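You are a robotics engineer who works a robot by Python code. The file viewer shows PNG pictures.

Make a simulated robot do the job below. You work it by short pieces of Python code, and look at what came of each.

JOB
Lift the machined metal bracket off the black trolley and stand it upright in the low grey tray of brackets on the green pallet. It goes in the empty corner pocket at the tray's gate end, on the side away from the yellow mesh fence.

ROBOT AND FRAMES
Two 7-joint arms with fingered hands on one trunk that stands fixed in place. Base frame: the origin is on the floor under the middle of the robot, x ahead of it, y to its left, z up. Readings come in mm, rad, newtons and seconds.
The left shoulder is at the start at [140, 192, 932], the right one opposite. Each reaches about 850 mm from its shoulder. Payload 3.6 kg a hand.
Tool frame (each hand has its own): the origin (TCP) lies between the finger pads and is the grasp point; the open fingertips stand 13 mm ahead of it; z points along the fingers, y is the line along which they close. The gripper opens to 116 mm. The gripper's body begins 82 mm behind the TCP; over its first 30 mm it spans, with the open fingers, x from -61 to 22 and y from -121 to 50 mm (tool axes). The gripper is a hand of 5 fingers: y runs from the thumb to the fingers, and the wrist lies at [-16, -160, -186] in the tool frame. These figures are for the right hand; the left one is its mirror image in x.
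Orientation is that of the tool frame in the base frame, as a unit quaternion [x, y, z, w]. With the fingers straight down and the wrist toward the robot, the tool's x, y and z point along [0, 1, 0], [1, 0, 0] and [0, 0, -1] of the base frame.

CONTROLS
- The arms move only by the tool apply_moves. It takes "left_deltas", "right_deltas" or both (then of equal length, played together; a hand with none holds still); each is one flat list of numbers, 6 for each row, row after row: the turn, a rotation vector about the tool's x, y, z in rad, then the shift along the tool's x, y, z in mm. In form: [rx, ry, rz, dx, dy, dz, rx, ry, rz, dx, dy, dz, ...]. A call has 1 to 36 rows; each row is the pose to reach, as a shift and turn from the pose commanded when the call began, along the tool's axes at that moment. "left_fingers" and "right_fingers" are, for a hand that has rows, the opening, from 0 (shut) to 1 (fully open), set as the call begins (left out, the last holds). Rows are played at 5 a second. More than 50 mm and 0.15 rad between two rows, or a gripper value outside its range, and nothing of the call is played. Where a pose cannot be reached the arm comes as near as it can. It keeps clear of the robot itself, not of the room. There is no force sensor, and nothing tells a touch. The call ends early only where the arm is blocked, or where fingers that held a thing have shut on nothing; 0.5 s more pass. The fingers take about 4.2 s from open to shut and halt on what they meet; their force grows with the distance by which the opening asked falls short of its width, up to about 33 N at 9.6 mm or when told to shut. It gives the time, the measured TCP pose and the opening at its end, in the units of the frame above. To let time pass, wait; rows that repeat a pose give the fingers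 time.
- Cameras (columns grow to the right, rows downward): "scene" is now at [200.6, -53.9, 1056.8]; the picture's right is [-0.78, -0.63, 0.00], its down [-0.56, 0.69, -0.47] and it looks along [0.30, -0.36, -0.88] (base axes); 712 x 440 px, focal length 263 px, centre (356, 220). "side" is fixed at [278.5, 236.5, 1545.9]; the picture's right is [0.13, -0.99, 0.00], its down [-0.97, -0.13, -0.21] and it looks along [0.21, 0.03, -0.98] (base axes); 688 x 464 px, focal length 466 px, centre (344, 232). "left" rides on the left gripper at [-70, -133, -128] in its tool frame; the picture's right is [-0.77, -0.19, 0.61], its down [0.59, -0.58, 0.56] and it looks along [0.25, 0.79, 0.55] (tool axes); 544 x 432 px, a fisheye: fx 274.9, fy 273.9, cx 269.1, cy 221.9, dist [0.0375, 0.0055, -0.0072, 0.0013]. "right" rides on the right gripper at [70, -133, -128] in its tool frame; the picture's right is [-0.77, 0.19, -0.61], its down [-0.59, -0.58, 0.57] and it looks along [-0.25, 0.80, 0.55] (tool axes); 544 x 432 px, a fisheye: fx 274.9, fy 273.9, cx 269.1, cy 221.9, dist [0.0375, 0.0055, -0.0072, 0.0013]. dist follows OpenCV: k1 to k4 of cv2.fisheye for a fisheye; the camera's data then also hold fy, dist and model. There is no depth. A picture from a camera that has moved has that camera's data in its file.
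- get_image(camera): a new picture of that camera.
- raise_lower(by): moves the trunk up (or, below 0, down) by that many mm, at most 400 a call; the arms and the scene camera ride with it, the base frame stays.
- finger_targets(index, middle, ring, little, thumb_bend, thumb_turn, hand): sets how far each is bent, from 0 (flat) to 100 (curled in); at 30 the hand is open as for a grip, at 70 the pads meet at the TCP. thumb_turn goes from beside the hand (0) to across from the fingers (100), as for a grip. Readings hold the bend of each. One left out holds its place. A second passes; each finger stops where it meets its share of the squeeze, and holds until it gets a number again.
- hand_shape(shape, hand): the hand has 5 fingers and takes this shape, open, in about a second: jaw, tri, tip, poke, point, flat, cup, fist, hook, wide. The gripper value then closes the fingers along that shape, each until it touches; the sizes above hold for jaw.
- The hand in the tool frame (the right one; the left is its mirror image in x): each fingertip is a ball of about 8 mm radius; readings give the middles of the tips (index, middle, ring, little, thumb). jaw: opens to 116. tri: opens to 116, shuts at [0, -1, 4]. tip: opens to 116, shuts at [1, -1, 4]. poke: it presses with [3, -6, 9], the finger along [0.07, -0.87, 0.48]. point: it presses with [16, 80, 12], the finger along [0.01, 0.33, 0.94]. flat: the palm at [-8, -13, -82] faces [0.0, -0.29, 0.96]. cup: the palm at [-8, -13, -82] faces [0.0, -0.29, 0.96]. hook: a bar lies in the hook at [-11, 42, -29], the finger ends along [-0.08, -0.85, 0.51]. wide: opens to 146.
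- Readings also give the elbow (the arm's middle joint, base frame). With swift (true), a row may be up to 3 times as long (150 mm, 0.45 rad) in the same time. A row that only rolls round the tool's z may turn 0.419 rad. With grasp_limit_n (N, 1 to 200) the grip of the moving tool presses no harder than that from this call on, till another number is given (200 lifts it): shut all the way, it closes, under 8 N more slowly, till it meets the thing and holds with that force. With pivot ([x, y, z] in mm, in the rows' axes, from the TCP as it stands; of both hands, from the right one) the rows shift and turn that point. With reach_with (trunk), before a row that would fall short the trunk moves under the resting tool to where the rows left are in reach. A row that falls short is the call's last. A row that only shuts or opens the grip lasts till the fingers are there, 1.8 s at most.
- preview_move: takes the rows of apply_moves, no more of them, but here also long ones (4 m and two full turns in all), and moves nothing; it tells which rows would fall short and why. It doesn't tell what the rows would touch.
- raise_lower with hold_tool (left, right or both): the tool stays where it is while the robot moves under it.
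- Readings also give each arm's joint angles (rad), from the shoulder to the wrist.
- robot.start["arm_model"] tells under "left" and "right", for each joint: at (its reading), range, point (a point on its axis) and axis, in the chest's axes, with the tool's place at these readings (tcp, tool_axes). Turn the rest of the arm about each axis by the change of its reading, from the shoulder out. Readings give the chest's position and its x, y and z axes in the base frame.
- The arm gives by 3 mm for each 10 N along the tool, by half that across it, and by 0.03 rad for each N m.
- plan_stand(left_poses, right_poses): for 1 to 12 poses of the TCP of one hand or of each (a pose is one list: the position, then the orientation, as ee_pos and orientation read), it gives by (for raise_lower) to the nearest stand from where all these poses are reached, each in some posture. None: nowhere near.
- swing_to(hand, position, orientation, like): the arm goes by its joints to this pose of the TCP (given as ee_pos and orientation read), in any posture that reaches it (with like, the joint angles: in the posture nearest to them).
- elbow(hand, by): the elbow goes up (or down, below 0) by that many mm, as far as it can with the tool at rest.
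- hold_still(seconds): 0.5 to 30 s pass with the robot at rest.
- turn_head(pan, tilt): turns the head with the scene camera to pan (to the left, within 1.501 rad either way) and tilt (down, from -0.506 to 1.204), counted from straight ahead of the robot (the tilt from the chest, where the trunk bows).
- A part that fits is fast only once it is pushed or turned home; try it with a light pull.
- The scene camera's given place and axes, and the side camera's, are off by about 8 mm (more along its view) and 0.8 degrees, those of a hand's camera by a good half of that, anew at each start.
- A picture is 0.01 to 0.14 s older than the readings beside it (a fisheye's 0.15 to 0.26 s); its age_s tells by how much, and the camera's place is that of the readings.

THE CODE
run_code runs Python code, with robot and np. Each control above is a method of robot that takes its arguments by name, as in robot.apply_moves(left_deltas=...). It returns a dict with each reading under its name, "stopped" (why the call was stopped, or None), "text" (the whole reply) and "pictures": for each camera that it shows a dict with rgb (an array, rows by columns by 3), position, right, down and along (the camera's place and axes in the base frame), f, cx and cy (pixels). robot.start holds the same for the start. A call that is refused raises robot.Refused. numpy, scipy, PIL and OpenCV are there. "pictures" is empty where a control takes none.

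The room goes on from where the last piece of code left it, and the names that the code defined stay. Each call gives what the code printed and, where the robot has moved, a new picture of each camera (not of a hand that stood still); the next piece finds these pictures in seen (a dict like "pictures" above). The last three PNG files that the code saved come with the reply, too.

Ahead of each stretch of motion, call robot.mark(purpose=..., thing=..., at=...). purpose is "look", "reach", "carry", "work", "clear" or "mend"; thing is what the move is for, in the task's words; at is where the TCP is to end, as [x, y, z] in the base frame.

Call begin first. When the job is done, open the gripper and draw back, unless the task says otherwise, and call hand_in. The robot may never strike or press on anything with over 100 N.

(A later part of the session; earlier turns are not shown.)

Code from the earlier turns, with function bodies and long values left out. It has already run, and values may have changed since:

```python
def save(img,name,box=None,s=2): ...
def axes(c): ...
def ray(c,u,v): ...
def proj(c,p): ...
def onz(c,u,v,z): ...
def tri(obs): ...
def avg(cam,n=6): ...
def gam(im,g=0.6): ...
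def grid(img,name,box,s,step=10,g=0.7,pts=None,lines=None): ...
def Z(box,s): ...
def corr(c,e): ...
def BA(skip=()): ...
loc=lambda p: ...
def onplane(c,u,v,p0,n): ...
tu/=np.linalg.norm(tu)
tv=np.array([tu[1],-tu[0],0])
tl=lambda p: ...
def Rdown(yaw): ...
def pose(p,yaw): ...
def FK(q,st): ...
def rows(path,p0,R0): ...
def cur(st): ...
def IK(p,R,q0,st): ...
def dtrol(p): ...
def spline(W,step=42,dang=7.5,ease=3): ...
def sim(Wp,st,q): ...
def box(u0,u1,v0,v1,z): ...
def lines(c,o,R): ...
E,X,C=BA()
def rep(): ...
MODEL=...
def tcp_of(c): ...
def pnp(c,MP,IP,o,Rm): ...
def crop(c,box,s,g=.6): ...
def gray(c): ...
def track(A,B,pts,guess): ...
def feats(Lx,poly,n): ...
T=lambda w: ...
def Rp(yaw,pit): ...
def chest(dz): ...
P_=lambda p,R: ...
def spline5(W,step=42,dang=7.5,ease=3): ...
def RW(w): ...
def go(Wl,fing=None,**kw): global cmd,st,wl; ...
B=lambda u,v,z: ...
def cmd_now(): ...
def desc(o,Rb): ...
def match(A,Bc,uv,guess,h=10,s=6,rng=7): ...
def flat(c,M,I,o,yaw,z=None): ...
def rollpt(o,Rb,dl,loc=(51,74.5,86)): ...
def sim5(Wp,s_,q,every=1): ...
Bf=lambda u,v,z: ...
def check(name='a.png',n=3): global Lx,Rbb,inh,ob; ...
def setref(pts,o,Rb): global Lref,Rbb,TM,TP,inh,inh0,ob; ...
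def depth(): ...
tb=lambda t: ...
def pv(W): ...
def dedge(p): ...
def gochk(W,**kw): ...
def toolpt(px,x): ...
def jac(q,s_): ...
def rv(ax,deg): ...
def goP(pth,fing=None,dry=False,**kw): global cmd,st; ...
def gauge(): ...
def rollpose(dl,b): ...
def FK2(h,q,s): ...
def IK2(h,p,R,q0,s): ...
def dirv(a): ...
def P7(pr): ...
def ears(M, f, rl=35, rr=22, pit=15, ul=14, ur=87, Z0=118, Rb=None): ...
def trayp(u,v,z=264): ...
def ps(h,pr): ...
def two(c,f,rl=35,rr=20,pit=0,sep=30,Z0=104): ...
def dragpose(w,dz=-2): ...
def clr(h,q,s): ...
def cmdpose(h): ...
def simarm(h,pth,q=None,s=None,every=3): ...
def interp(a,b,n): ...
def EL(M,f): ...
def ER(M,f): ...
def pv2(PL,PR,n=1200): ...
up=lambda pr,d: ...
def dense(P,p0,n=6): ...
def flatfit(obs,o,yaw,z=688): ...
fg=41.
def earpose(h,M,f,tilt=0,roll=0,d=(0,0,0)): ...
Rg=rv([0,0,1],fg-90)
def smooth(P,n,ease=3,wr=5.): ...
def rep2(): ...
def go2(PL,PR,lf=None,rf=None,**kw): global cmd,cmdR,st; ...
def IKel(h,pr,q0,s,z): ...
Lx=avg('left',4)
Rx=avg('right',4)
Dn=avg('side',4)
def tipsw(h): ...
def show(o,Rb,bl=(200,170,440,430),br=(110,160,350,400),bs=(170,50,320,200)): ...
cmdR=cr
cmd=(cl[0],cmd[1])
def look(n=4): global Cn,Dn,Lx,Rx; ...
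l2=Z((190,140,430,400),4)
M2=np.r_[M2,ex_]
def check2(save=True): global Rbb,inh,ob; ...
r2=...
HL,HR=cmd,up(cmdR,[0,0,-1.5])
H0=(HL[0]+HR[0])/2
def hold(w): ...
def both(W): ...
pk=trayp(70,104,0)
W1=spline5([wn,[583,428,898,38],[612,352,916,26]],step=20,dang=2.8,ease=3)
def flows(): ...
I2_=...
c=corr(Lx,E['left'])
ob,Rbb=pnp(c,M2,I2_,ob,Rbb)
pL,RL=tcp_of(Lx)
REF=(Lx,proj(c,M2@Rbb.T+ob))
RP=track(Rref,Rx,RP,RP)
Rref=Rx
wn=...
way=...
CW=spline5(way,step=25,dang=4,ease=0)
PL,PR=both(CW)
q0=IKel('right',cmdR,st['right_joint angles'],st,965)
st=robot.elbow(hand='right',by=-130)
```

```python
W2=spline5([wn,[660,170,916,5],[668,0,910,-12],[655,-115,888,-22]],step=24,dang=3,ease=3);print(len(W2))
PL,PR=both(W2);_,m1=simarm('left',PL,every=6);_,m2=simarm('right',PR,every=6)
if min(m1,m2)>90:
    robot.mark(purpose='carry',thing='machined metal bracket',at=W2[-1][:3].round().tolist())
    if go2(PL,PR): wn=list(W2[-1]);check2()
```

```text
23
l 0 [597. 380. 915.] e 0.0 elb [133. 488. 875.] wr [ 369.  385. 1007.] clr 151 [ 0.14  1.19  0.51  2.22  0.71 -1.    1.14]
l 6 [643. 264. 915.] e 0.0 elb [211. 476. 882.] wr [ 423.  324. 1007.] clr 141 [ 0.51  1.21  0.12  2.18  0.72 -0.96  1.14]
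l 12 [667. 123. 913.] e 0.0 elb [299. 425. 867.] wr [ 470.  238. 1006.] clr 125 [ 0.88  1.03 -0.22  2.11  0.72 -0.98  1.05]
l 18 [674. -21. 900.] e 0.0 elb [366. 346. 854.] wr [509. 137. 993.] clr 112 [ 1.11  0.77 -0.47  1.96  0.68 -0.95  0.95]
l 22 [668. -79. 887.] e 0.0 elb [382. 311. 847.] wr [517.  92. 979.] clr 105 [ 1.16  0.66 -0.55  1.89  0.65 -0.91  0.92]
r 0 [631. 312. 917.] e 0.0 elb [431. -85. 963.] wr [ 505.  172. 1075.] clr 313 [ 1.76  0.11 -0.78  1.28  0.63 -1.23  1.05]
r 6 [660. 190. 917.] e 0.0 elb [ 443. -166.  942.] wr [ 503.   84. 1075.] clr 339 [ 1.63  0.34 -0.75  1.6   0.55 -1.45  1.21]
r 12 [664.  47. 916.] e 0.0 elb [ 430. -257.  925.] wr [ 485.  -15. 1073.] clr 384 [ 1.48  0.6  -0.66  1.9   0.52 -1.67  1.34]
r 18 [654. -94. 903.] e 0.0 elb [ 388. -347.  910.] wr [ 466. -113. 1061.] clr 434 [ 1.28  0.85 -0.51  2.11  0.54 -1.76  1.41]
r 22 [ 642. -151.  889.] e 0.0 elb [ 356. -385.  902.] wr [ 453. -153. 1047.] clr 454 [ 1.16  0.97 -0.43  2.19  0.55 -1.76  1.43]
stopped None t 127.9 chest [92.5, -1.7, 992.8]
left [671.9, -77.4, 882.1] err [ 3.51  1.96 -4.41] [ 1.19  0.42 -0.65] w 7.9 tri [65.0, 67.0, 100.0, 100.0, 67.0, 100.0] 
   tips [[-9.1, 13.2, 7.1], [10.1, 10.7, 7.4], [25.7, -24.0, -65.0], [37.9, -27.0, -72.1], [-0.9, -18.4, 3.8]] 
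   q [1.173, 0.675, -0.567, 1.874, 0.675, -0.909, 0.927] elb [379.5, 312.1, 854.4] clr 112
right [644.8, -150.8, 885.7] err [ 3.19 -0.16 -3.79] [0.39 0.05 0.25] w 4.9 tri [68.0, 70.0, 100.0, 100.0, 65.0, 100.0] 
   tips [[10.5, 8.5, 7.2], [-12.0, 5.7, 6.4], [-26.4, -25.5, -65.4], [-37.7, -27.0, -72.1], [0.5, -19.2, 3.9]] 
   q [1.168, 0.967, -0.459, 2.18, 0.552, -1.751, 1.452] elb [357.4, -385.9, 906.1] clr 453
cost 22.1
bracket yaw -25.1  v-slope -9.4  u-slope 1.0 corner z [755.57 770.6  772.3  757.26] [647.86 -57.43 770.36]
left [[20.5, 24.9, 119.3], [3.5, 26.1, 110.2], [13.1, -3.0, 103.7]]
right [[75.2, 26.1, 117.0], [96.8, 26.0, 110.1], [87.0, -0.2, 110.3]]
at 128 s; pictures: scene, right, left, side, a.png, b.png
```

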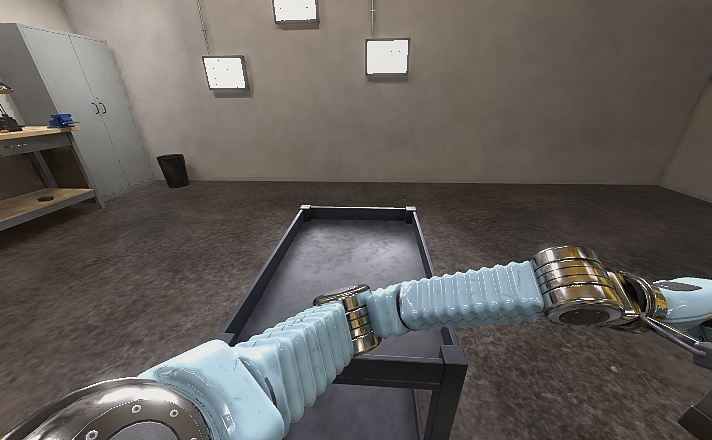

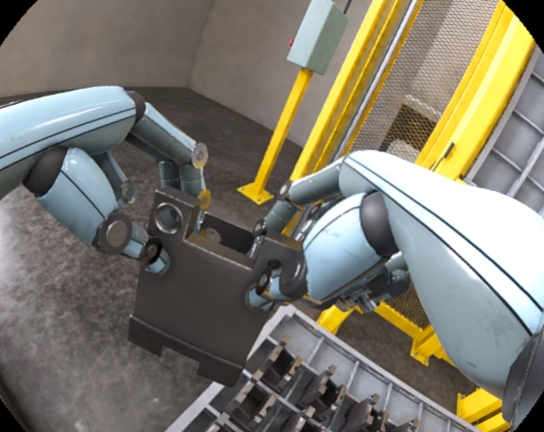

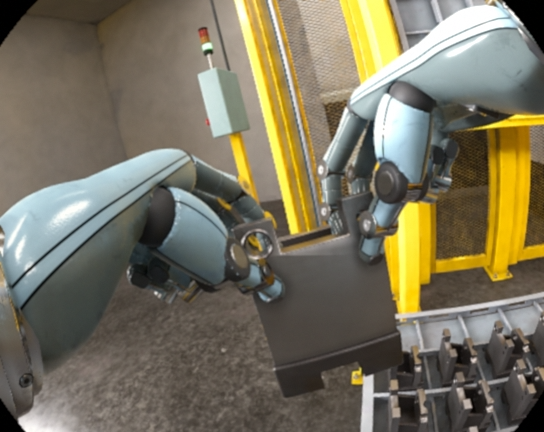

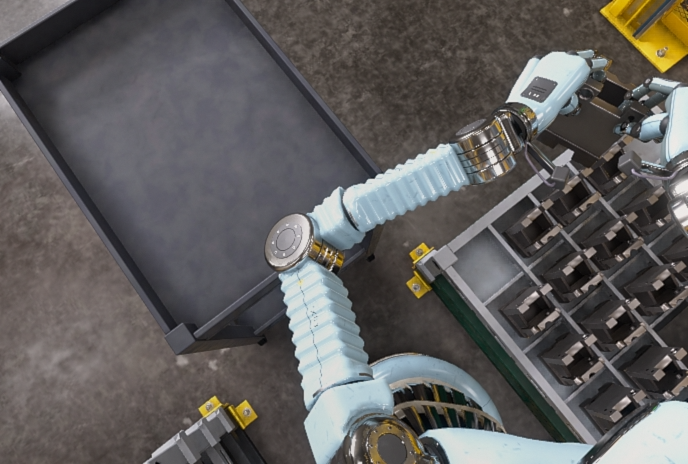

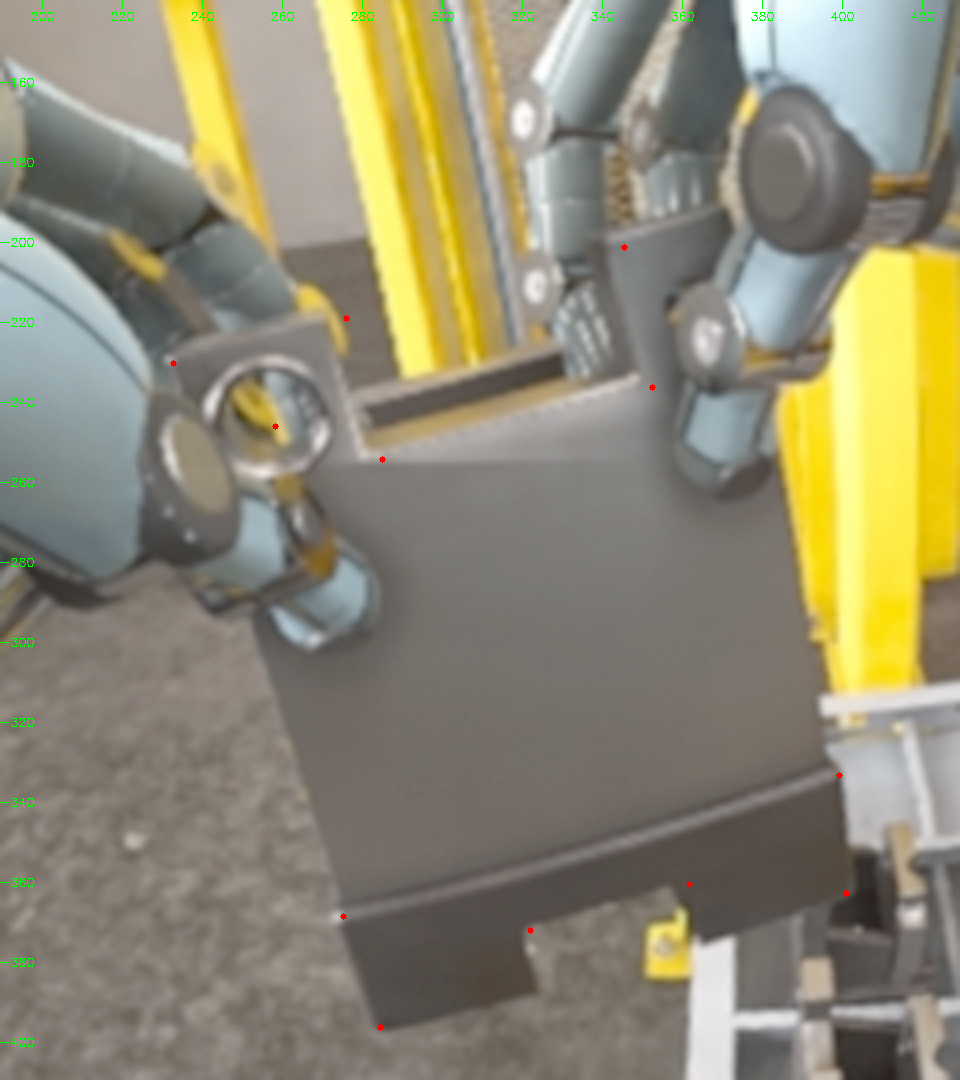

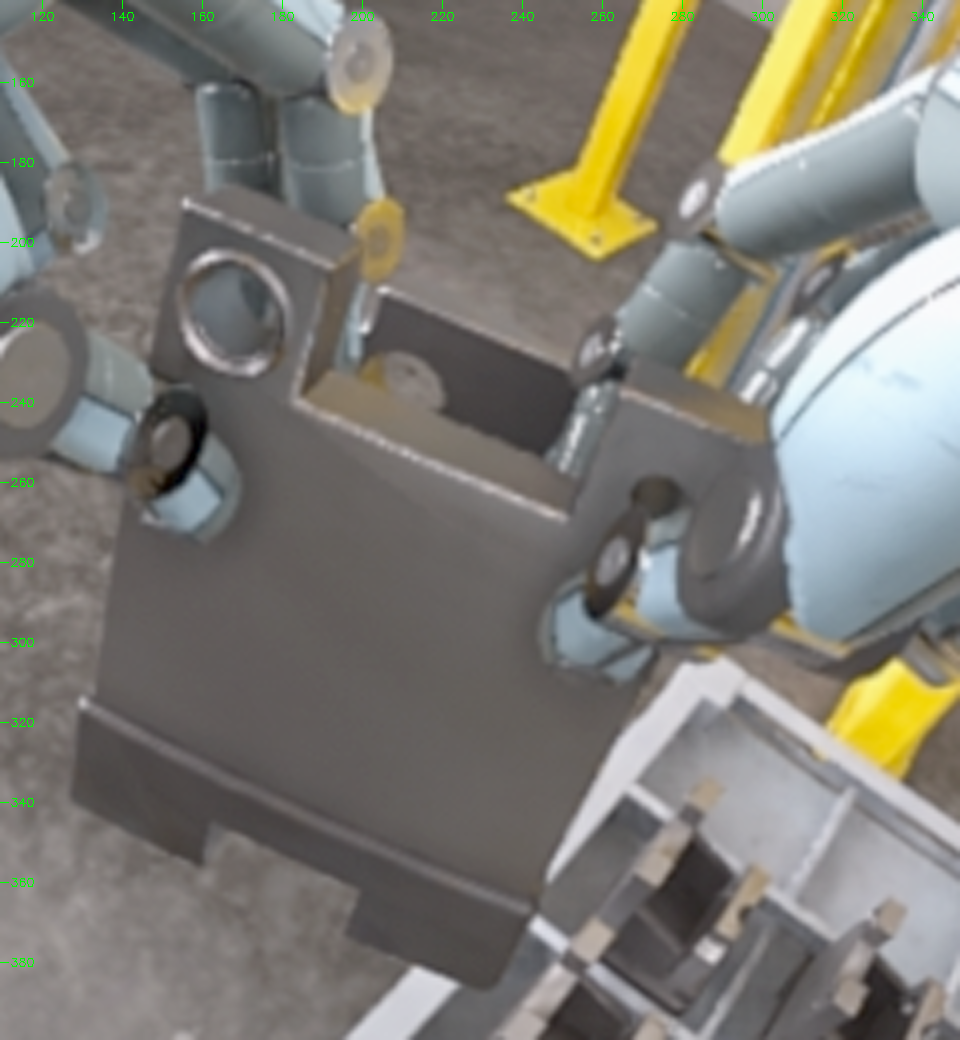

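```python
for z_ in (830,810,795,780,765):
    q0=IKel('left',cmd,st['left_joint angles'],st,z_);print(z_,FK2('left',q0,st)[2][3].round(),clr('left',q0,st),q0)
way=[wn,[610,-160,790,-28],[555,-165,690,-33],[505,-135,600,-38],[pk[0],pk[1],520,-41],[pk[0],pk[1],392,-42]]
CW=spline5(way,step=25,dang=4,ease=0);PL,PR=both(CW)
for z_ in (790,778,768):
    q0=IKel('left',cmd,st['left_joint angles'],st,z_);print(z_);simarm('left',PL,q0,every=2)
simarm('right',PR,every=3);print(pv2(PL,PR))
```

```text
830 [377. 296. 830.] 92 [ 1.11  0.6  -0.47  1.9   0.65 -0.96  0.84]
810 [371. 275. 810.] 81 [ 1.07  0.51 -0.38  1.89  0.64 -1.03  0.74]
795 [366. 255. 795.] 82 [ 1.04  0.42 -0.3   1.89  0.62 -1.08  0.65]
780 [359. 229. 780.] 94 [ 1.02  0.32 -0.21  1.89  0.6  -1.15  0.54]
765 [348. 187. 765.] 126 [ 0.99  0.16 -0.09  1.89  0.54 -1.24  0.39]
790
l 0 [661. -92. 867.] e 0.0 elb [355. 243. 780.] wr [514.  82. 960.] clr 87 [ 1.    0.37 -0.31  1.89  0.6  -1.06  0.6 ]
l 2 [ 645. -115.  827.] e 0.0 elb [336. 238. 760.] wr [505.  66. 920.] clr 98 [ 0.93  0.33 -0.37  1.88  0.57 -0.98  0.56]
l 4 [ 625. -126.  785.] e 0.0 elb [313. 241. 742.] wr [493.  60. 877.] clr 110 [ 0.84  0.32 -0.43  1.87  0.57 -0.88  0.51]
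l 6 [ 603. -130.  742.] e 0.0 elb [288. 250. 727.] wr [479.  61. 834.] clr 121 [ 0.75  0.34 -0.48  1.86  0.59 -0.77  0.44]
l 8 [ 580. -132.  699.] e 0.0 elb [265. 260. 716.] wr [463.  63. 792.] clr 130 [ 0.67  0.36 -0.54  1.84  0.62 -0.66  0.38]
l 10 [ 558. -128.  657.] e 0.0 elb [248. 278. 713.] wr [448.  72. 750.] clr 130 [ 0.62  0.41 -0.62  1.8   0.69 -0.53  0.3 ]
l 12 [ 536. -112.  617.] e 0.0 elb [241. 307. 721.] wr [435.  92. 710.] clr 115 [ 0.59  0.51 -0.72  1.76  0.81 -0.36  0.21]
l 14 [518. -93. 577.] e 0.0 elb [251. 336. 741.] wr [423. 115. 669.] clr 87 [ 0.64  0.63 -0.91  1.69  0.95 -0.14  0.16]
l 16 [503. -70. 537.] e 0.0 elb [276. 354. 767.] wr [414. 140. 630.] clr 62 [ 0.75  0.74 -1.18  1.59  0.97  0.12  0.25]
l 18 [501. -67. 488.] e 0.0 elb [295. 332. 766.] wr [415. 144. 581.] clr 63 [ 0.83  0.68 -1.37  1.37  0.91  0.32  0.38]
l 20 [501. -67. 439.] e 0.0 elb [304. 295. 752.] wr [417. 145. 532.] clr 79 [ 0.87  0.55 -1.5   1.1   0.84  0.5   0.51]
l 22 [501. -68. 391.] e 0.1 elb [299. 237. 731.] wr [418. 145. 483.] clr 104 [ 0.87  0.35 -1.61  0.69  0.77  0.7   0.68]
778
l 0 [661. -92. 867.] e 0.0 elb [348. 221. 768.] wr [514.  82. 960.] clr 103 [ 0.98  0.28 -0.23  1.89  0.58 -1.12  0.51]
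l 2 [ 645. -115.  827.] e 0.0 elb [327. 216. 748.] wr [505.  66. 920.] clr 118 [ 0.9   0.25 -0.3   1.88  0.56 -1.03  0.46]
l 4 [ 625. -126.  785.] e 0.0 elb [302. 220. 731.] wr [493.  60. 877.] clr 130 [ 0.81  0.24 -0.35  1.87  0.57 -0.93  0.4 ]
l 6 [ 603. -130.  742.] e 0.0 elb [276. 230. 716.] wr [479.  61. 834.] clr 136 [ 0.71  0.26 -0.41  1.86  0.6  -0.83  0.33]
l 8 [ 580. -132.  699.] e 0.0 elb [252. 241. 706.] wr [463.  63. 792.] clr 139 [ 0.63  0.28 -0.47  1.84  0.65 -0.72  0.26]
l 10 [ 558. -128.  657.] e 0.0 elb [233. 261. 702.] wr [448.  72. 750.] clr 134 [ 0.57  0.34 -0.53  1.8   0.74 -0.59  0.16]
l 12 [ 536. -112.  617.] e 0.0 elb [224. 291. 708.] wr [435.  92. 710.] clr 129 [ 0.54  0.44 -0.62  1.75  0.89 -0.44  0.04]
l 14 [518. -93. 577.] e 0.1 elb [233. 325. 726.] wr [423. 115. 669.] clr 108 [ 0.57  0.57 -0.8   1.68  1.13 -0.23 -0.1 ]
l 16 [503. -70. 537.] e 0.1 elb [203. 320. 713.] wr [414. 140. 630.] clr 110 [ 0.47  0.53 -0.71  1.58  1.69 -0.29 -0.78]
l 18 [501. -67. 488.] e 0.0 elb [185. 279. 693.] wr [415. 144. 581.] clr 106 [ 0.42  0.37 -0.56  1.36  1.86 -0.47 -1.16]
l 20 [501. -67. 439.] e 0.0 elb [190. 239. 685.] wr [417. 145. 532.] clr 105 [ 0.44  0.23 -0.44  1.08  1.97 -0.61 -1.46]
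l 22 [501. -68. 391.] e 0.1 elb [222. 198. 690.] wr [418. 145. 483.] clr 104 [ 0.55  0.11 -0.3   0.67  2.09 -0.77 -1.78]
768
l 0 [661. -92. 867.] e 0.0 elb [340. 194. 758.] wr [514.  82. 960.] clr 125 [ 0.96  0.18 -0.15  1.89  0.55 -1.17  0.41]
l 2 [ 645. -115.  827.] e 0.0 elb [317. 190. 739.] wr [505.  66. 920.] clr 139 [ 0.87  0.15 -0.22  1.88  0.54 -1.09  0.36]
l 4 [ 625. -126.  785.] e 0.0 elb [290. 195. 721.] wr [493.  60. 877.] clr 146 [ 0.78  0.14 -0.27  1.87  0.56 -0.99  0.29]
l 6 [ 603. -130.  742.] e 0.0 elb [262. 205. 706.] wr [479.  61. 834.] clr 146 [ 0.68  0.16 -0.32  1.86  0.61 -0.89  0.21]
l 8 [ 580. -132.  699.] e 0.0 elb [237. 217. 696.] wr [463.  63. 792.] clr 141 [ 0.59  0.18 -0.38  1.83  0.66 -0.79  0.13]
l 10 [ 558. -128.  657.] e 0.0 elb [217. 236. 692.] wr [448.  72. 750.] clr 134 [ 0.52  0.24 -0.44  1.79  0.77 -0.67  0.02]
l 12 [ 536. -112.  617.] e 0.0 elb [203. 265. 693.] wr [435.  92. 710.] clr 129 [ 0.47  0.33 -0.5   1.75  0.94 -0.55 -0.13]
l 14 [518. -93. 577.] e 0.0 elb [196. 291. 699.] wr [423. 115. 669.] clr 122 [ 0.45  0.42 -0.58  1.68  1.21 -0.43 -0.37]
l 16 [503. -70. 537.] e 0.1 elb [178. 293. 696.] wr [414. 140. 630.] clr 110 [ 0.39  0.41 -0.54  1.57  1.53 -0.45 -0.76]
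l 18 [501. -67. 488.] e 0.0 elb [172. 261. 686.] wr [415. 144. 581.] clr 106 [ 0.38  0.3  -0.45  1.36  1.72 -0.55 -1.12]
l 20 [501. -67. 439.] e 0.0 elb [183. 227. 682.] wr [417. 145. 532.] clr 105 [ 0.42  0.18 -0.35  1.08  1.85 -0.67 -1.42]
l 22 [501. -68. 391.] e 0.1 elb [219. 192. 689.] wr [418. 145. 483.] clr 104 [ 0.54  0.08 -0.21  0.67  1.98 -0.8  -1.76]
r 0 [ 633. -163.  870.] e 0.0 elb [ 345. -399.  895.] wr [ 444. -161. 1028.] clr 450 [ 1.1   1.   -0.45  2.24  0.52 -1.75  1.48]
r 3 [ 602. -191.  809.] e 0.0 elb [ 300. -424.  867.] wr [ 414. -177.  967.] clr 434 [ 0.88  1.05 -0.47  2.35  0.38 -1.7   1.58]
r 6 [ 566. -197.  745.] e 0.0 elb [ 264. -429.  835.] wr [ 379. -172.  902.] clr 412 [ 0.71  1.02 -0.58  2.42  0.16 -1.69  1.7 ]
r 9 [ 529. -196.  681.] e 0.0 elb [ 228. -424.  803.] wr [ 343. -161.  838.] clr 398 [ 0.56  0.97 -0.72  2.42 -0.1  -1.68  1.8 ]
r 12 [ 492. -174.  620.] e 0.0 elb [ 204. -396.  762.] wr [ 308. -127.  778.] clr 379 [ 0.48  0.83 -0.9   2.34 -0.36 -1.71  1.89]
r 15 [ 462. -141.  561.] e 0.0 elb [ 185. -357.  727.] wr [281. -85. 718.] clr 363 [ 0.43  0.67 -1.04  2.17 -0.55 -1.72  1.98]
r 18 [ 452. -126.  491.] e 0.0 elb [ 173. -330.  709.] wr [273. -65. 649.] clr 355 [ 0.4   0.57 -1.11  1.92 -0.64 -1.62  2.13]
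r 21 [ 452. -125.  418.] e 0.0 elb [ 171. -305.  698.] wr [273. -63. 576.] clr 353 [ 0.41  0.48 -1.15  1.61 -0.68 -1.46  2.29]
r 22 [ 452. -125.  393.] e 0.0 elb [ 172. -293.  694.] wr [273. -63. 551.] clr 353 [ 0.41  0.44 -1.16  1.5  -0.7  -1.41  2.35]
every row is in reach
at 128 s; pictures: scene, side
```

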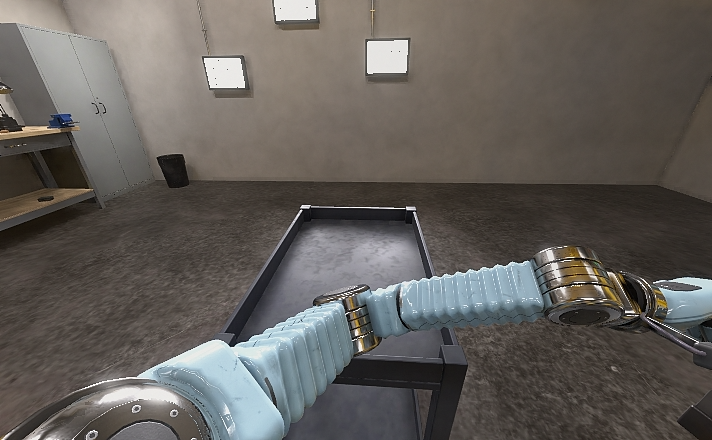

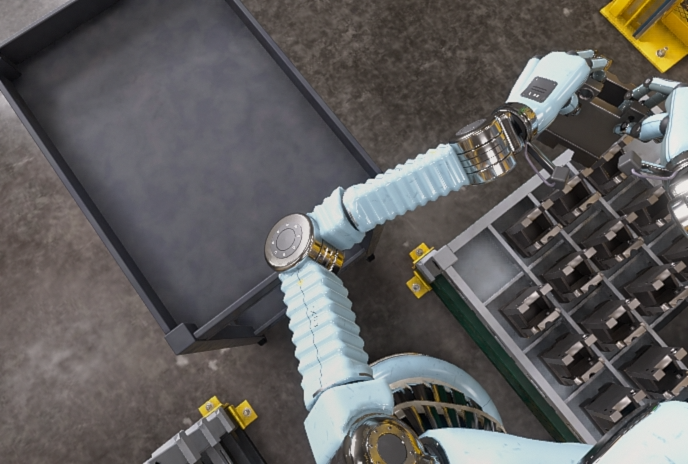

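```python
robot.mark(purpose='carry',thing='machined metal bracket',at=[505,-135,600])
st=robot.elbow(hand='left',by=-85);rep2()
HR=up(HR,-Rg[:,0]*1.0+[0,0,-0.5])
W3=spline5([wn,[610,-160,790,-28],[555,-165,690,-33],[502,-132,596,-38]],step=22,dang=3,ease=3);print(len(W3))
PL,PR=both(W3);_,m1=simarm('left',PL,every=6);_,m2=simarm('right',PR,every=6)
if st['stopped'] is None and min(m1,m2)>100 and min(st['left_gripper_width'],st['right_gripper_width'])>4:
    if go2(PL,PR):
        wn=list(W3[-1]);check2();grid(Dn['rgb'],'c.png',(380,130,640,350),4,20,g=0.65)
```

```text
stopped None t 129.5 chest [92.4, -0.8, 993.6]
left [673.3, -79.7, 880.3] err [ 4.91 -0.34 -6.21] [ 1.19  0.42 -0.65] w 7.8 tri [65.0, 67.0, 100.0, 100.0, 67.0, 100.0] 
   tips [[-9.1, 13.2, 7.1], [9.8, 10.5, 6.6], [25.7, -24.0, -65.0], [37.9, -27.0, -72.1], [0.1, -17.4, 5.6]] 
   q [1.012, 0.215, -0.133, 1.859, 0.56, -1.215, 0.436] elb [351.4, 201.5, 773.1] clr 113
right [645.1, -150.9, 885.3] err [ 3.49 -0.26 -4.19] [0.38 0.04 0.32] w 4.9 tri [68.0, 70.0, 100.0, 100.0, 65.0, 100.0] 
   tips [[10.5, 8.5, 7.2], [-12.0, 5.7, 6.4], [-26.4, -25.5, -65.4], [-37.7, -27.0, -72.1], [0.5, -19.2, 3.9]] 
   q [1.169, 0.965, -0.463, 2.178, 0.55, -1.751, 1.452] elb [354.5, -385.0, 907.6] clr 451
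19
l 0 [667. -82. 882.] e 0.0 elb [349. 201. 767.] wr [516.  89. 975.] clr 116 [ 0.99  0.21 -0.14  1.89  0.56 -1.2   0.43]
l 6 [ 627. -126.  788.] e 0.0 elb [293. 198. 724.] wr [494.  60. 880.] clr 144 [ 0.79  0.15 -0.28  1.86  0.56 -0.99  0.31]
l 12 [ 567. -132.  674.] e 0.0 elb [226. 230. 695.] wr [454.  66. 767.] clr 137 [ 0.56  0.22 -0.43  1.81  0.71 -0.71  0.08]
l 18 [ 525. -101.  595.] e 0.0 elb [201. 286. 700.] wr [426. 104. 687.] clr 127 [ 0.47  0.4  -0.57  1.71  1.06 -0.45 -0.21]
r 0 [ 640. -153.  885.] e 0.0 elb [ 356. -389.  903.] wr [ 451. -154. 1042.] clr 452 [ 1.15  0.98 -0.46  2.2   0.54 -1.75  1.46]
r 6 [ 593. -193.  790.] e 0.0 elb [ 289. -426.  859.] wr [ 405. -176.  948.] clr 426 [ 0.83  1.05 -0.5   2.37  0.32 -1.69  1.62]
r 12 [ 527. -195.  677.] e 0.0 elb [ 226. -423.  802.] wr [ 342. -159.  834.] clr 396 [ 0.55  0.96 -0.73  2.41 -0.11 -1.67  1.81]
r 18 [ 480. -162.  597.] e 0.0 elb [ 195. -382.  749.] wr [ 298. -112.  755.] clr 372 [ 0.45  0.77 -0.96  2.28 -0.44 -1.71  1.92]
stopped None t 133.7 chest [91.9, -0.5, 991.9]
left [525.4, -99.4, 590.5] err [ 0.71  2.03 -4.01] [ 1.26  0.76 -0.61] w 7.9 tri [65.0, 67.0, 100.0, 100.0, 63.0, 100.0] 
   tips [[-9.1, 13.2, 7.1], [10.1, 10.1, 6.7], [25.7, -24.0, -65.0], [37.9, -27.0, -72.1], [-0.5, -18.1, 4.5]] 
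   q [0.506, 0.452, -0.625, 1.719, 0.991, -0.428, -0.084] elb [209.5, 297.3, 705.1] clr 124
right [480.0, -159.1, 594.3] err [ 0.08  2.68 -2.69] [ 0.53 -0.04  0.21] w 4.9 tri [68.0, 70.0, 100.0, 100.0, 65.0, 100.0] 
   tips [[10.5, 8.5, 7.2], [-12.0, 5.7, 6.4], [-26.4, -25.5, -65.4], [-37.7, -27.0, -72.1], [0.5, -19.2, 3.9]] 
   q [0.463, 0.768, -0.949, 2.285, -0.422, -1.717, 1.916] elb [193.4, -381.2, 747.0] clr 369
cost 35.0
bracket yaw -37.5  v-slope -10.5  u-slope -1.2 corner z [464.03 480.85 478.79 461.97] [505.08 -66.87 480.58]
left [[22.4, 27.8, 119.6], [5.4, 29.4, 110.4], [13.7, 1.3, 102.8]]
right [[73.9, 24.2, 118.7], [95.6, 22.9, 112.4], [84.3, -2.6, 111.8]]
at 134 s; pictures: scene, right, left, side, a.png, b.png, c.png
```

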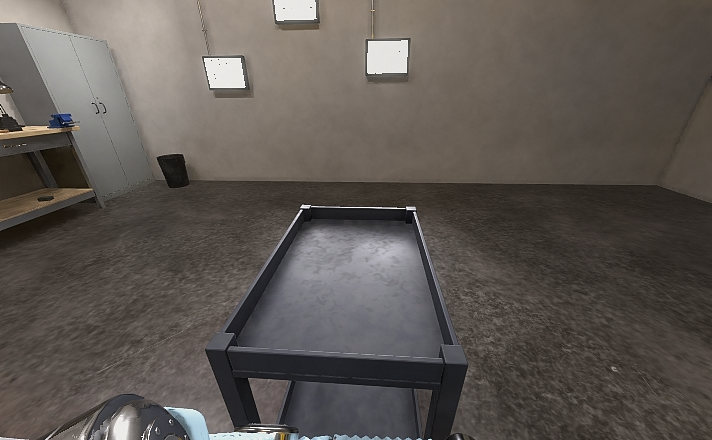

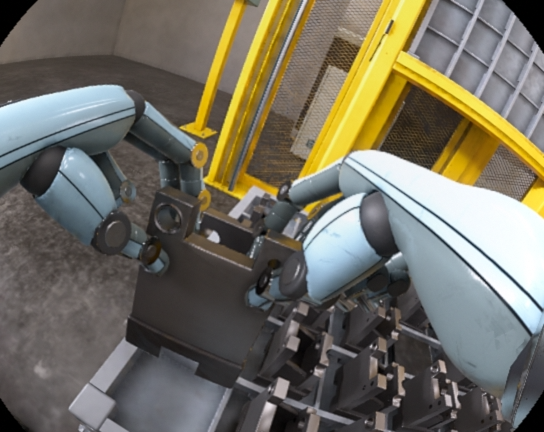

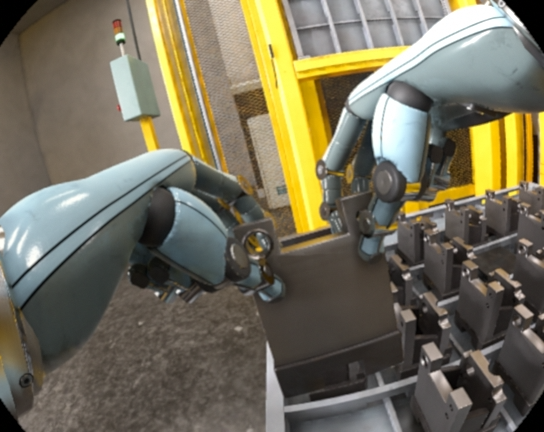

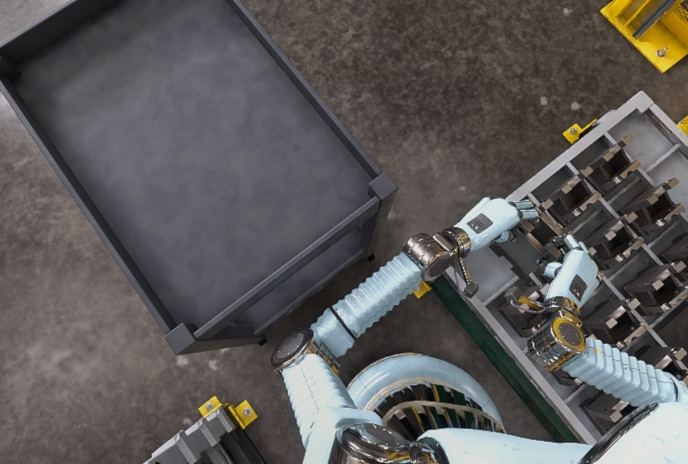

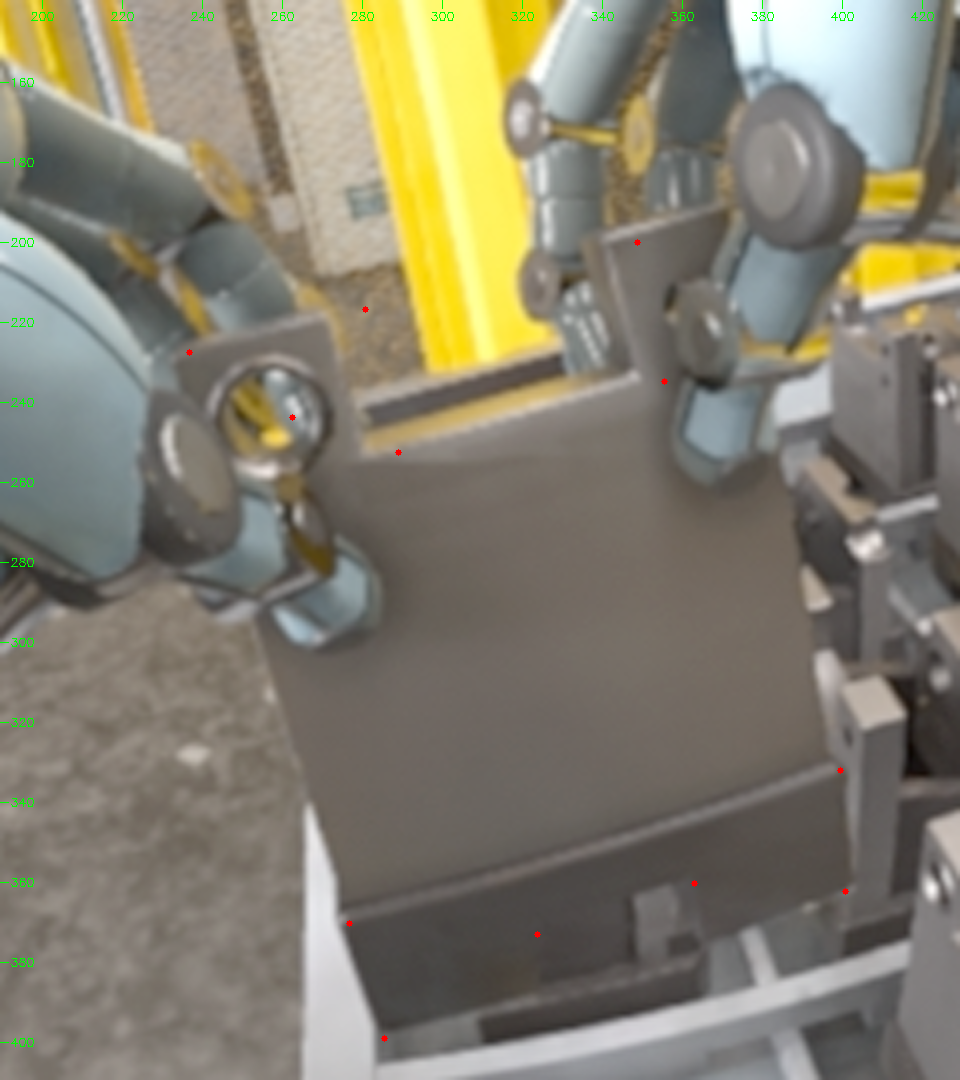

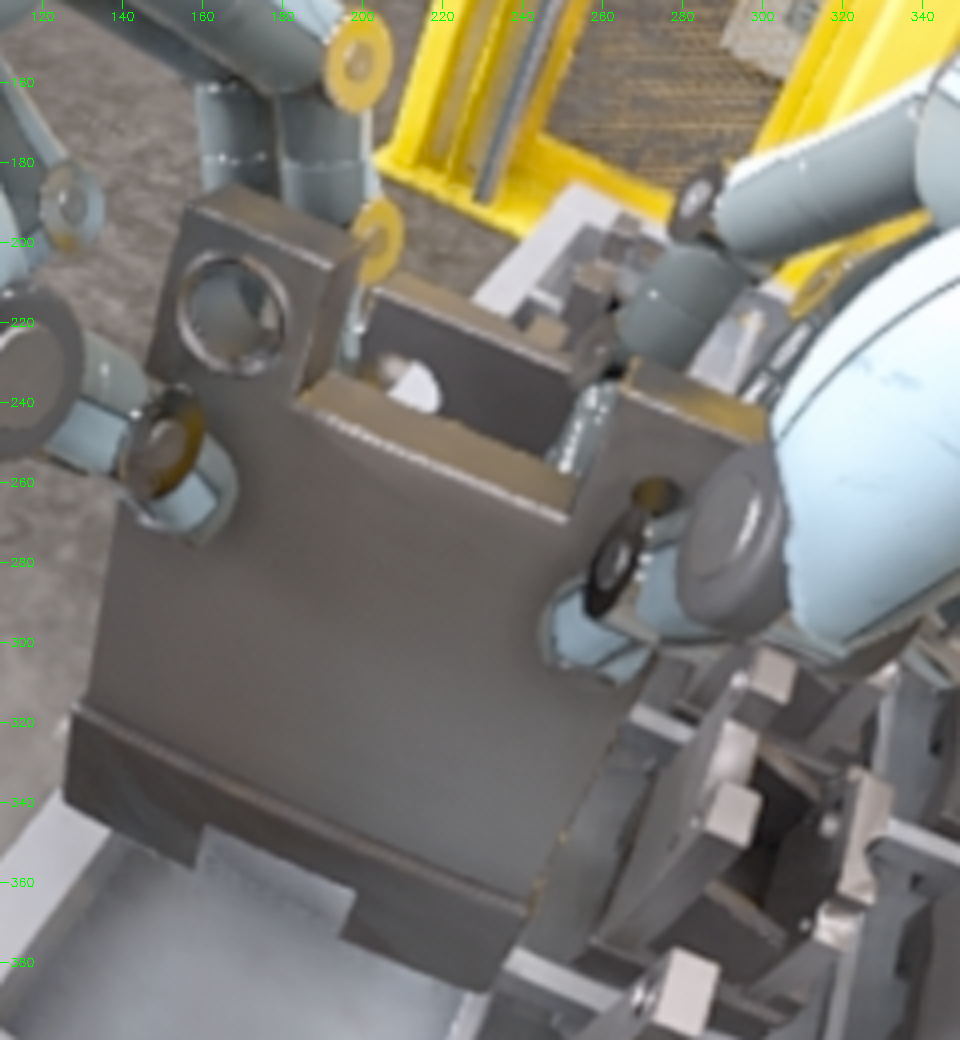

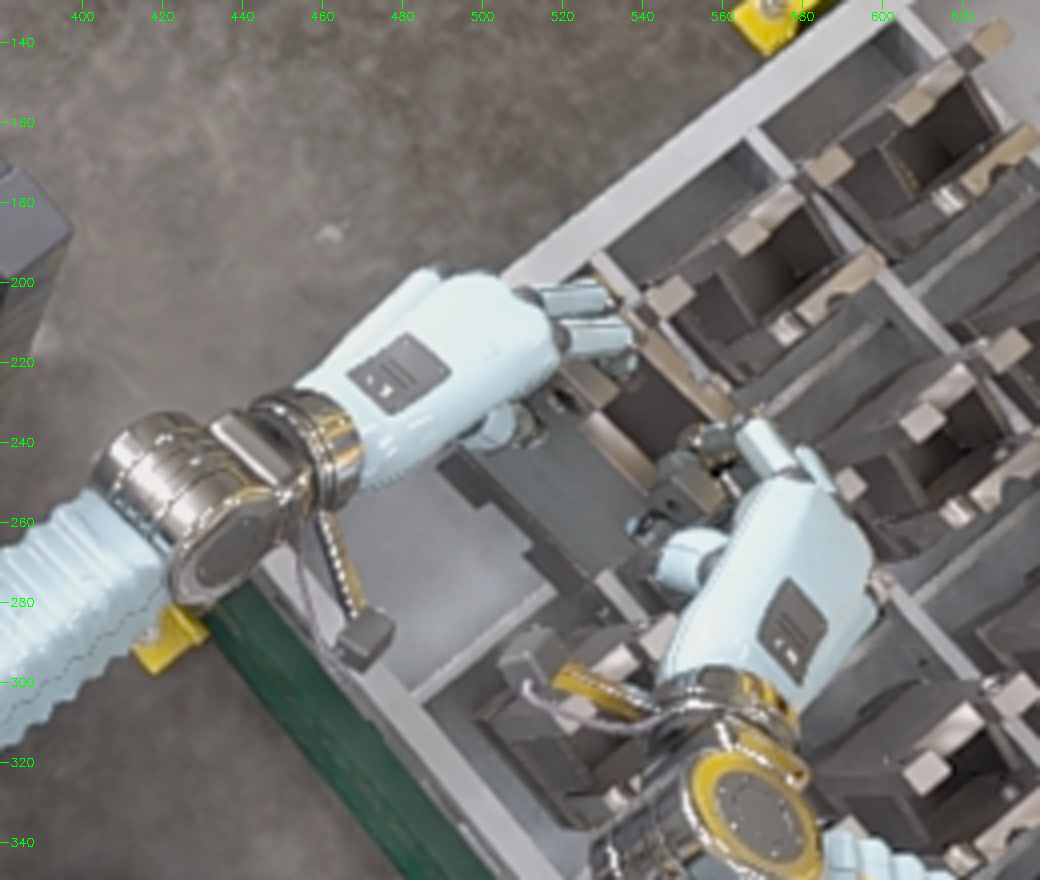

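```python
c=corr(Lx,E['left']);cRr=corr(Rx,E['right']);cD=corr(Dn,E['side'])
I2_=np.array([l2(*p_) for p_ in [(170,354),(328,312),(364,457),(639,378),(611,237),(340,912),(836,765),(377,1028),(850,880),(272,416)]])
ob,Rbb=pnp(c,M2[:10],I2_,ob,Rbb);desc(ob,Rbb)
MR=np.array([(0,0,146),(29,0,146),(29,0,121.5),(76.3,0,121.5),(76.3,0,146),(0,-1.5,32.5),(101.8,-1.5,32.5),(0,-1.5,0),(101.8,-1.5,0),(13.5,0,131.6)])
IR=np.array([r2(*p_) for p_ in [(187,207),(334,269),(300,404),(570,521),(623,392),(76,708),(530,915),(64,797),(486,994),(233,313)]])
o_r,R_r=pnp(cRr,MR,IR,ob,Rbb);desc(o_r,R_r)
def TL(p): d=np.array(p)[:2]-X['post_out'][:2];return np.array([d@tu[:2],d@tv[:2],p[2]])
for o_,R_ in ((ob,Rbb),(o_r,R_r)): print([TL(o_+R_@m_).round().tolist() for m_ in MODEL[5]])
POCK=[[trayp(0,0,303),trayp(50,0,303),trayp(50,48,303),trayp(0,48,303),trayp(0,0,303)],[trayp(50,30,303),trayp(110,30,303),trayp(170,30,303),trayp(170,110,303),trayp(170,187,303),trayp(170,260,303)],[trayp(24,48,303),trayp(24,120,303),trayp(24,187,303)],[trayp(24,187,283),trayp(100,187,283),trayp(170,187,283)],[trayp(50,30,264),trayp(110,30,264),trayp(170,30,264),trayp(170,110,264),trayp(170,187,264)],[trayp(48,225,410),trayp(100,225,410),trayp(150,225,410)]]
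grid(Lx['rgb'],'a.png',(240,270,544,432),4,20,g=0.7,lines=[proj(c,np.array(l_)) for l_ in POCK])
grid(Rx['rgb'],'b.png',(50,280,350,432),4,20,g=0.7,lines=[proj(cRr,np.array(l_)) for l_ in POCK])
grid(Dn['rgb'],'c.png',(400,180,620,350),5,20,g=0.7,lines=[proj(cD,np.array(l_)) for l_ in POCK]+lines(cD,ob,Rbb)[5:6])
print('cmd mid',TL(wn[:3]))
```

```text
rms 0.98
bracket yaw -40.7  v-slope -10.9  u-slope 1.0 corner z [462.26 479.67 481.53 464.11] [508.36 -69.09 479.39]
rms 0.8
bracket yaw -40.9  v-slope -13.4  u-slope 1.5 corner z [466.04 487.42 490.12 468.74] [506.35 -69.38 487.07]
[[162.0, 55.0, 462.0], [72.0, 62.0, 480.0], [80.0, 164.0, 482.0], [170.0, 157.0, 464.0]]
[[160.0, 57.0, 466.0], [70.0, 64.0, 487.0], [78.0, 165.0, 490.0], [168.0, 159.0, 469.0]]
cmd mid [113.11 111.18 596.  ]
at 134 s; pictures: a.png, b.png, c.png
```

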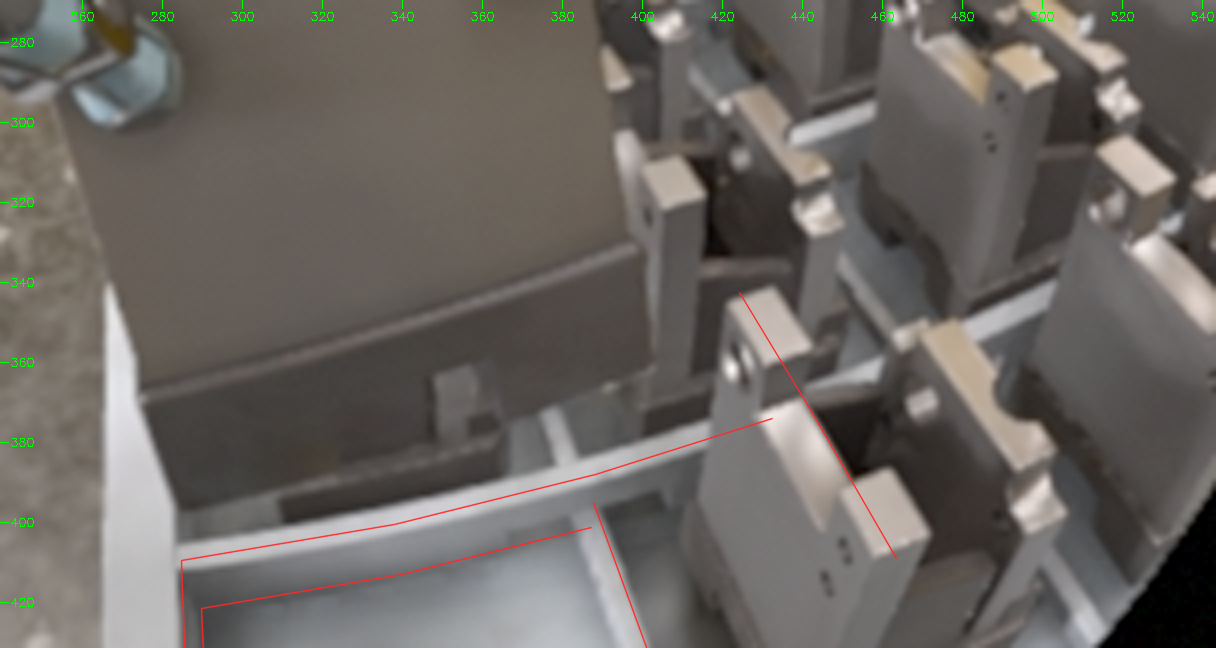

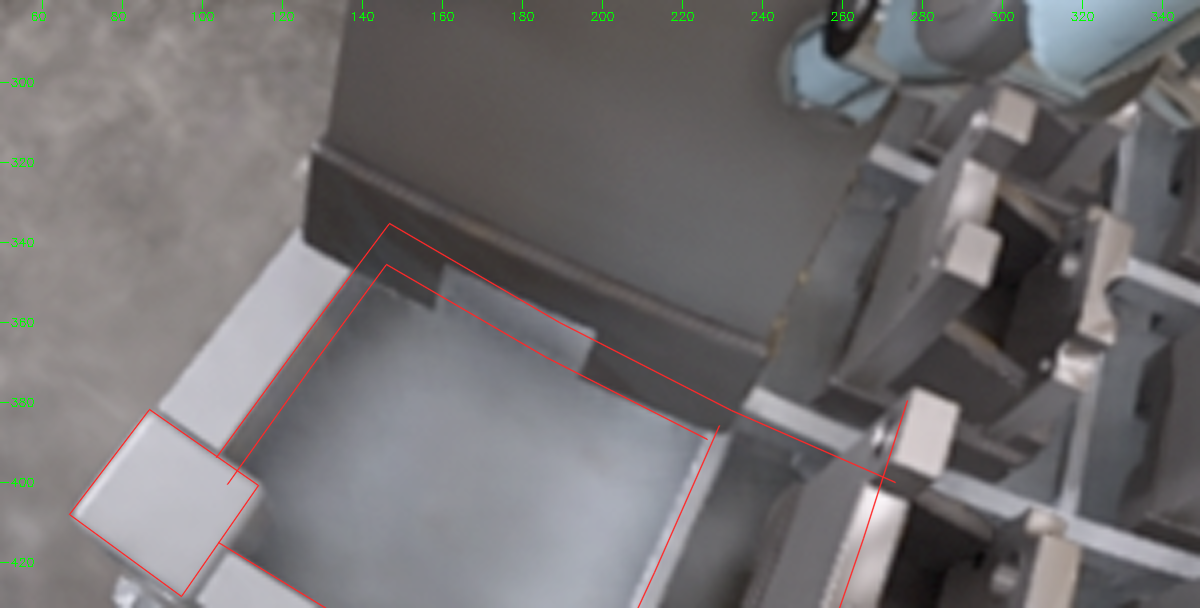

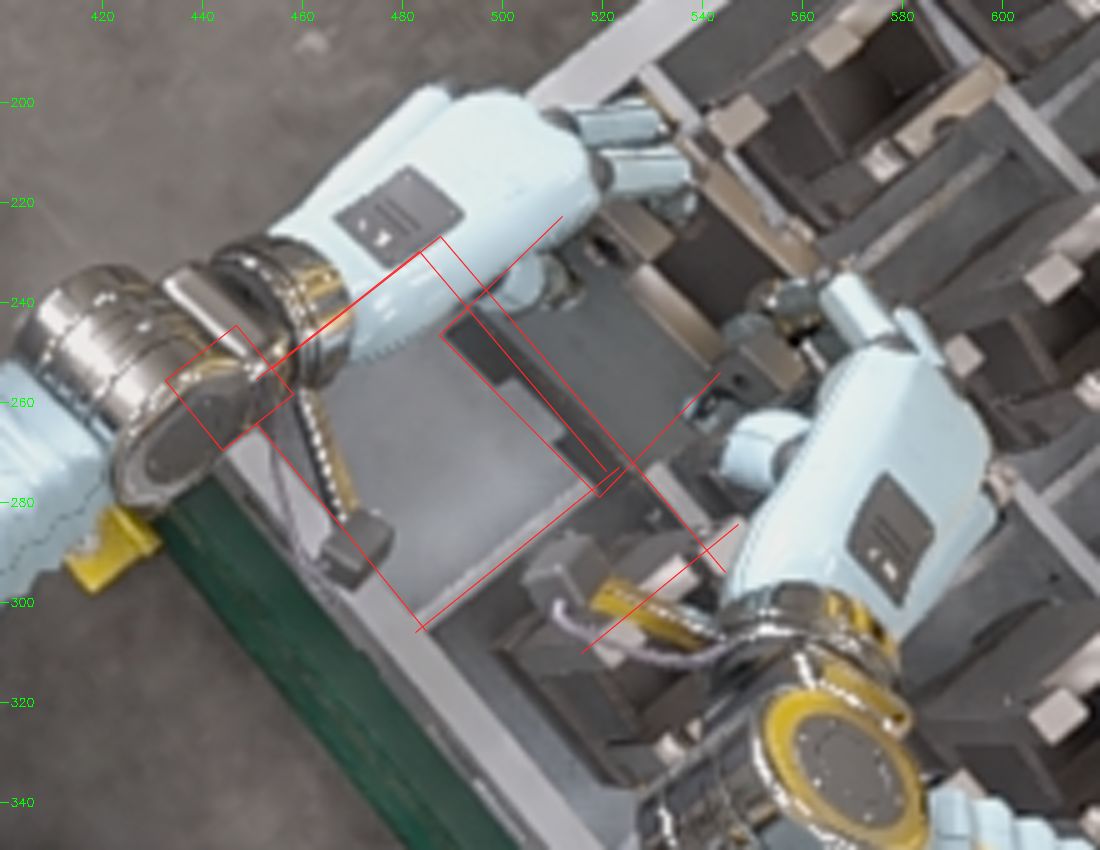

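```python
def tw(u,v,z,f): p_=trayp(u,v,z);return [p_[0],p_[1],z,f]
pL,RL=tcp_of(Lx);REF=(Lx,proj(c,M2@Rbb.T+ob));inh=inh0=((ob-pL)@RL,RL.T@Rbb)
HR=up(HR,[0,0,-1])
W4=spline5([wn,tw(99,104,555,-41),tw(97,103,490,-42.3)],step=14,dang=2,ease=2);print(len(W4))
W5=spline5([W4[-1],tw(97,103,398,-42.3),tw(70,103,378,-42.3)],step=14,dang=2,ease=0)
PL,PR=both(np.r_[W4,W5]);_,m1=simarm('left',PL,every=2);_,m2=simarm('right',PR,every=6);print(pv2(PL,PR))
if m1>90:
    robot.mark(purpose='carry',thing='machined metal bracket',at=W4[-1][:3].round().tolist())
    if go2(*both(W4)): wn=list(W4[-1]);check2()
```

```text
10
l 0 [ 524. -100.  591.] e 0.0 elb [216. 303. 709.] wr [427. 107. 683.] clr 124 [ 0.51  0.47 -0.66  1.71  1.07 -0.37 -0.13]
l 2 [522. -91. 570.] e 0.1 elb [228. 317. 719.] wr [432. 118. 663.] clr 113 [ 0.56  0.54 -0.74  1.63  1.34 -0.28 -0.35]
l 4 [521. -87. 543.] e 0.1 elb [218. 301. 709.] wr [435. 124. 636.] clr 106 [ 0.52  0.47 -0.68  1.52  1.61 -0.34 -0.71]
l 6 [521. -86. 516.] e 0.0 elb [209. 279. 698.] wr [438. 126. 609.] clr 103 [ 0.5   0.39 -0.61  1.4   1.74 -0.43 -0.95]
l 8 [521. -86. 493.] e 0.0 elb [205. 261. 692.] wr [439. 127. 586.] clr 102 [ 0.49  0.32 -0.55  1.29  1.81 -0.49 -1.12]
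l 10 [521. -86. 476.] e 0.0 elb [205. 247. 689.] wr [439. 127. 569.] clr 102 [ 0.49  0.27 -0.51  1.2   1.86 -0.53 -1.23]
l 12 [521. -86. 450.] e 0.0 elb [208. 227. 687.] wr [439. 127. 543.] clr 102 [ 0.5   0.2  -0.44  1.05  1.92 -0.6  -1.39]
l 14 [521. -86. 425.] e 0.0 elb [219. 206. 688.] wr [439. 127. 518.] clr 102 [ 0.54  0.14 -0.37  0.87  1.98 -0.67 -1.56]
l 16 [521. -86. 400.] e 0.0 elb [241. 184. 696.] wr [439. 127. 493.] clr 102 [ 0.62  0.07 -0.28  0.61  2.05 -0.76 -1.77]
l 18 [510. -75. 382.] e 0.0 elb [251. 178. 701.] wr [428. 138. 475.] clr 102 [ 0.66  0.05 -0.22  0.46  2.1  -0.84 -1.9 ]
l 19 [502. -67. 377.] e 0.0 elb [247. 182. 698.] wr [420. 146. 469.] clr 102 [ 0.64  0.06 -0.21  0.45  2.1  -0.85 -1.92]
r 0 [ 479. -160.  592.] e 0.0 elb [ 195. -379.  745.] wr [ 297. -108.  750.] clr 370 [ 0.46  0.76 -0.96  2.27 -0.45 -1.72  1.93]
r 6 [ 472. -143.  517.] e 0.0 elb [ 183. -345.  719.] wr [294. -81. 675.] clr 351 [ 0.43  0.63 -1.05  2.   -0.57 -1.64  2.07]
r 12 [ 472. -143.  452.] e 0.0 elb [ 178. -326.  708.] wr [294. -79. 610.] clr 350 [ 0.42  0.56 -1.09  1.75 -0.62 -1.49  2.21]
r 18 [ 461. -132.  383.] e 0.0 elb [ 175. -290.  693.] wr [283. -68. 541.] clr 350 [ 0.42  0.44 -1.14  1.44 -0.69 -1.37  2.37]
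r 19 [ 453. -124.  378.] e 0.0 elb [ 172. -283.  690.] wr [275. -60. 536.] clr 350 [ 0.42  0.41 -1.15  1.42 -0.71 -1.37  2.39]
every row is in reach
stopped None t 136.0 chest [90.8, 0.0, 992.8]
left [525.6, -82.4, 483.3] err [ 4.27  3.64 -5.21] [ 1.3   0.82 -0.74] w 7.9 tri [65.0, 67.0, 100.0, 100.0, 63.0, 100.0] 
   tips [[-9.1, 13.2, 7.1], [10.1, 10.1, 6.7], [25.7, -24.0, -65.0], [37.9, -27.0, -72.1], [-0.5, -18.1, 4.5]] 
   q [0.524, 0.351, -0.613, 1.258, 1.864, -0.443, -1.122] elb [212.0, 266.7, 696.0] clr 99
right [475.0, -142.6, 489.2] err [ 2.84  0.26 -0.79] [ 0.6  -0.16  0.02] w 4.8 tri [68.0, 70.0, 100.0, 100.0, 65.0, 100.0] 
   tips [[10.5, 8.5, 7.2], [-12.0, 5.7, 6.4], [-26.4, -25.5, -65.4], [-37.7, -27.0, -72.1], [0.7, -20.4, 3.9]] 
   q [0.431, 0.595, -1.061, 1.894, -0.571, -1.571, 2.124] elb [179.9, -335.5, 717.6] clr 347
cost 29.9
bracket yaw -47.2  v-slope -11.2  u-slope 1.8 corner z [354.99 372.96 376.21 358.24] [510.25 -54.37 372.67]
left [[21.8, 22.4, 118.7], [4.3, 22.4, 110.2], [15.0, -4.7, 101.9]]
right [[76.8, 25.5, 118.4], [98.3, 26.3, 111.4], [89.4, -1.4, 110.5]]
at 136 s; pictures: scene, right, left, side, a.png, b.png
```

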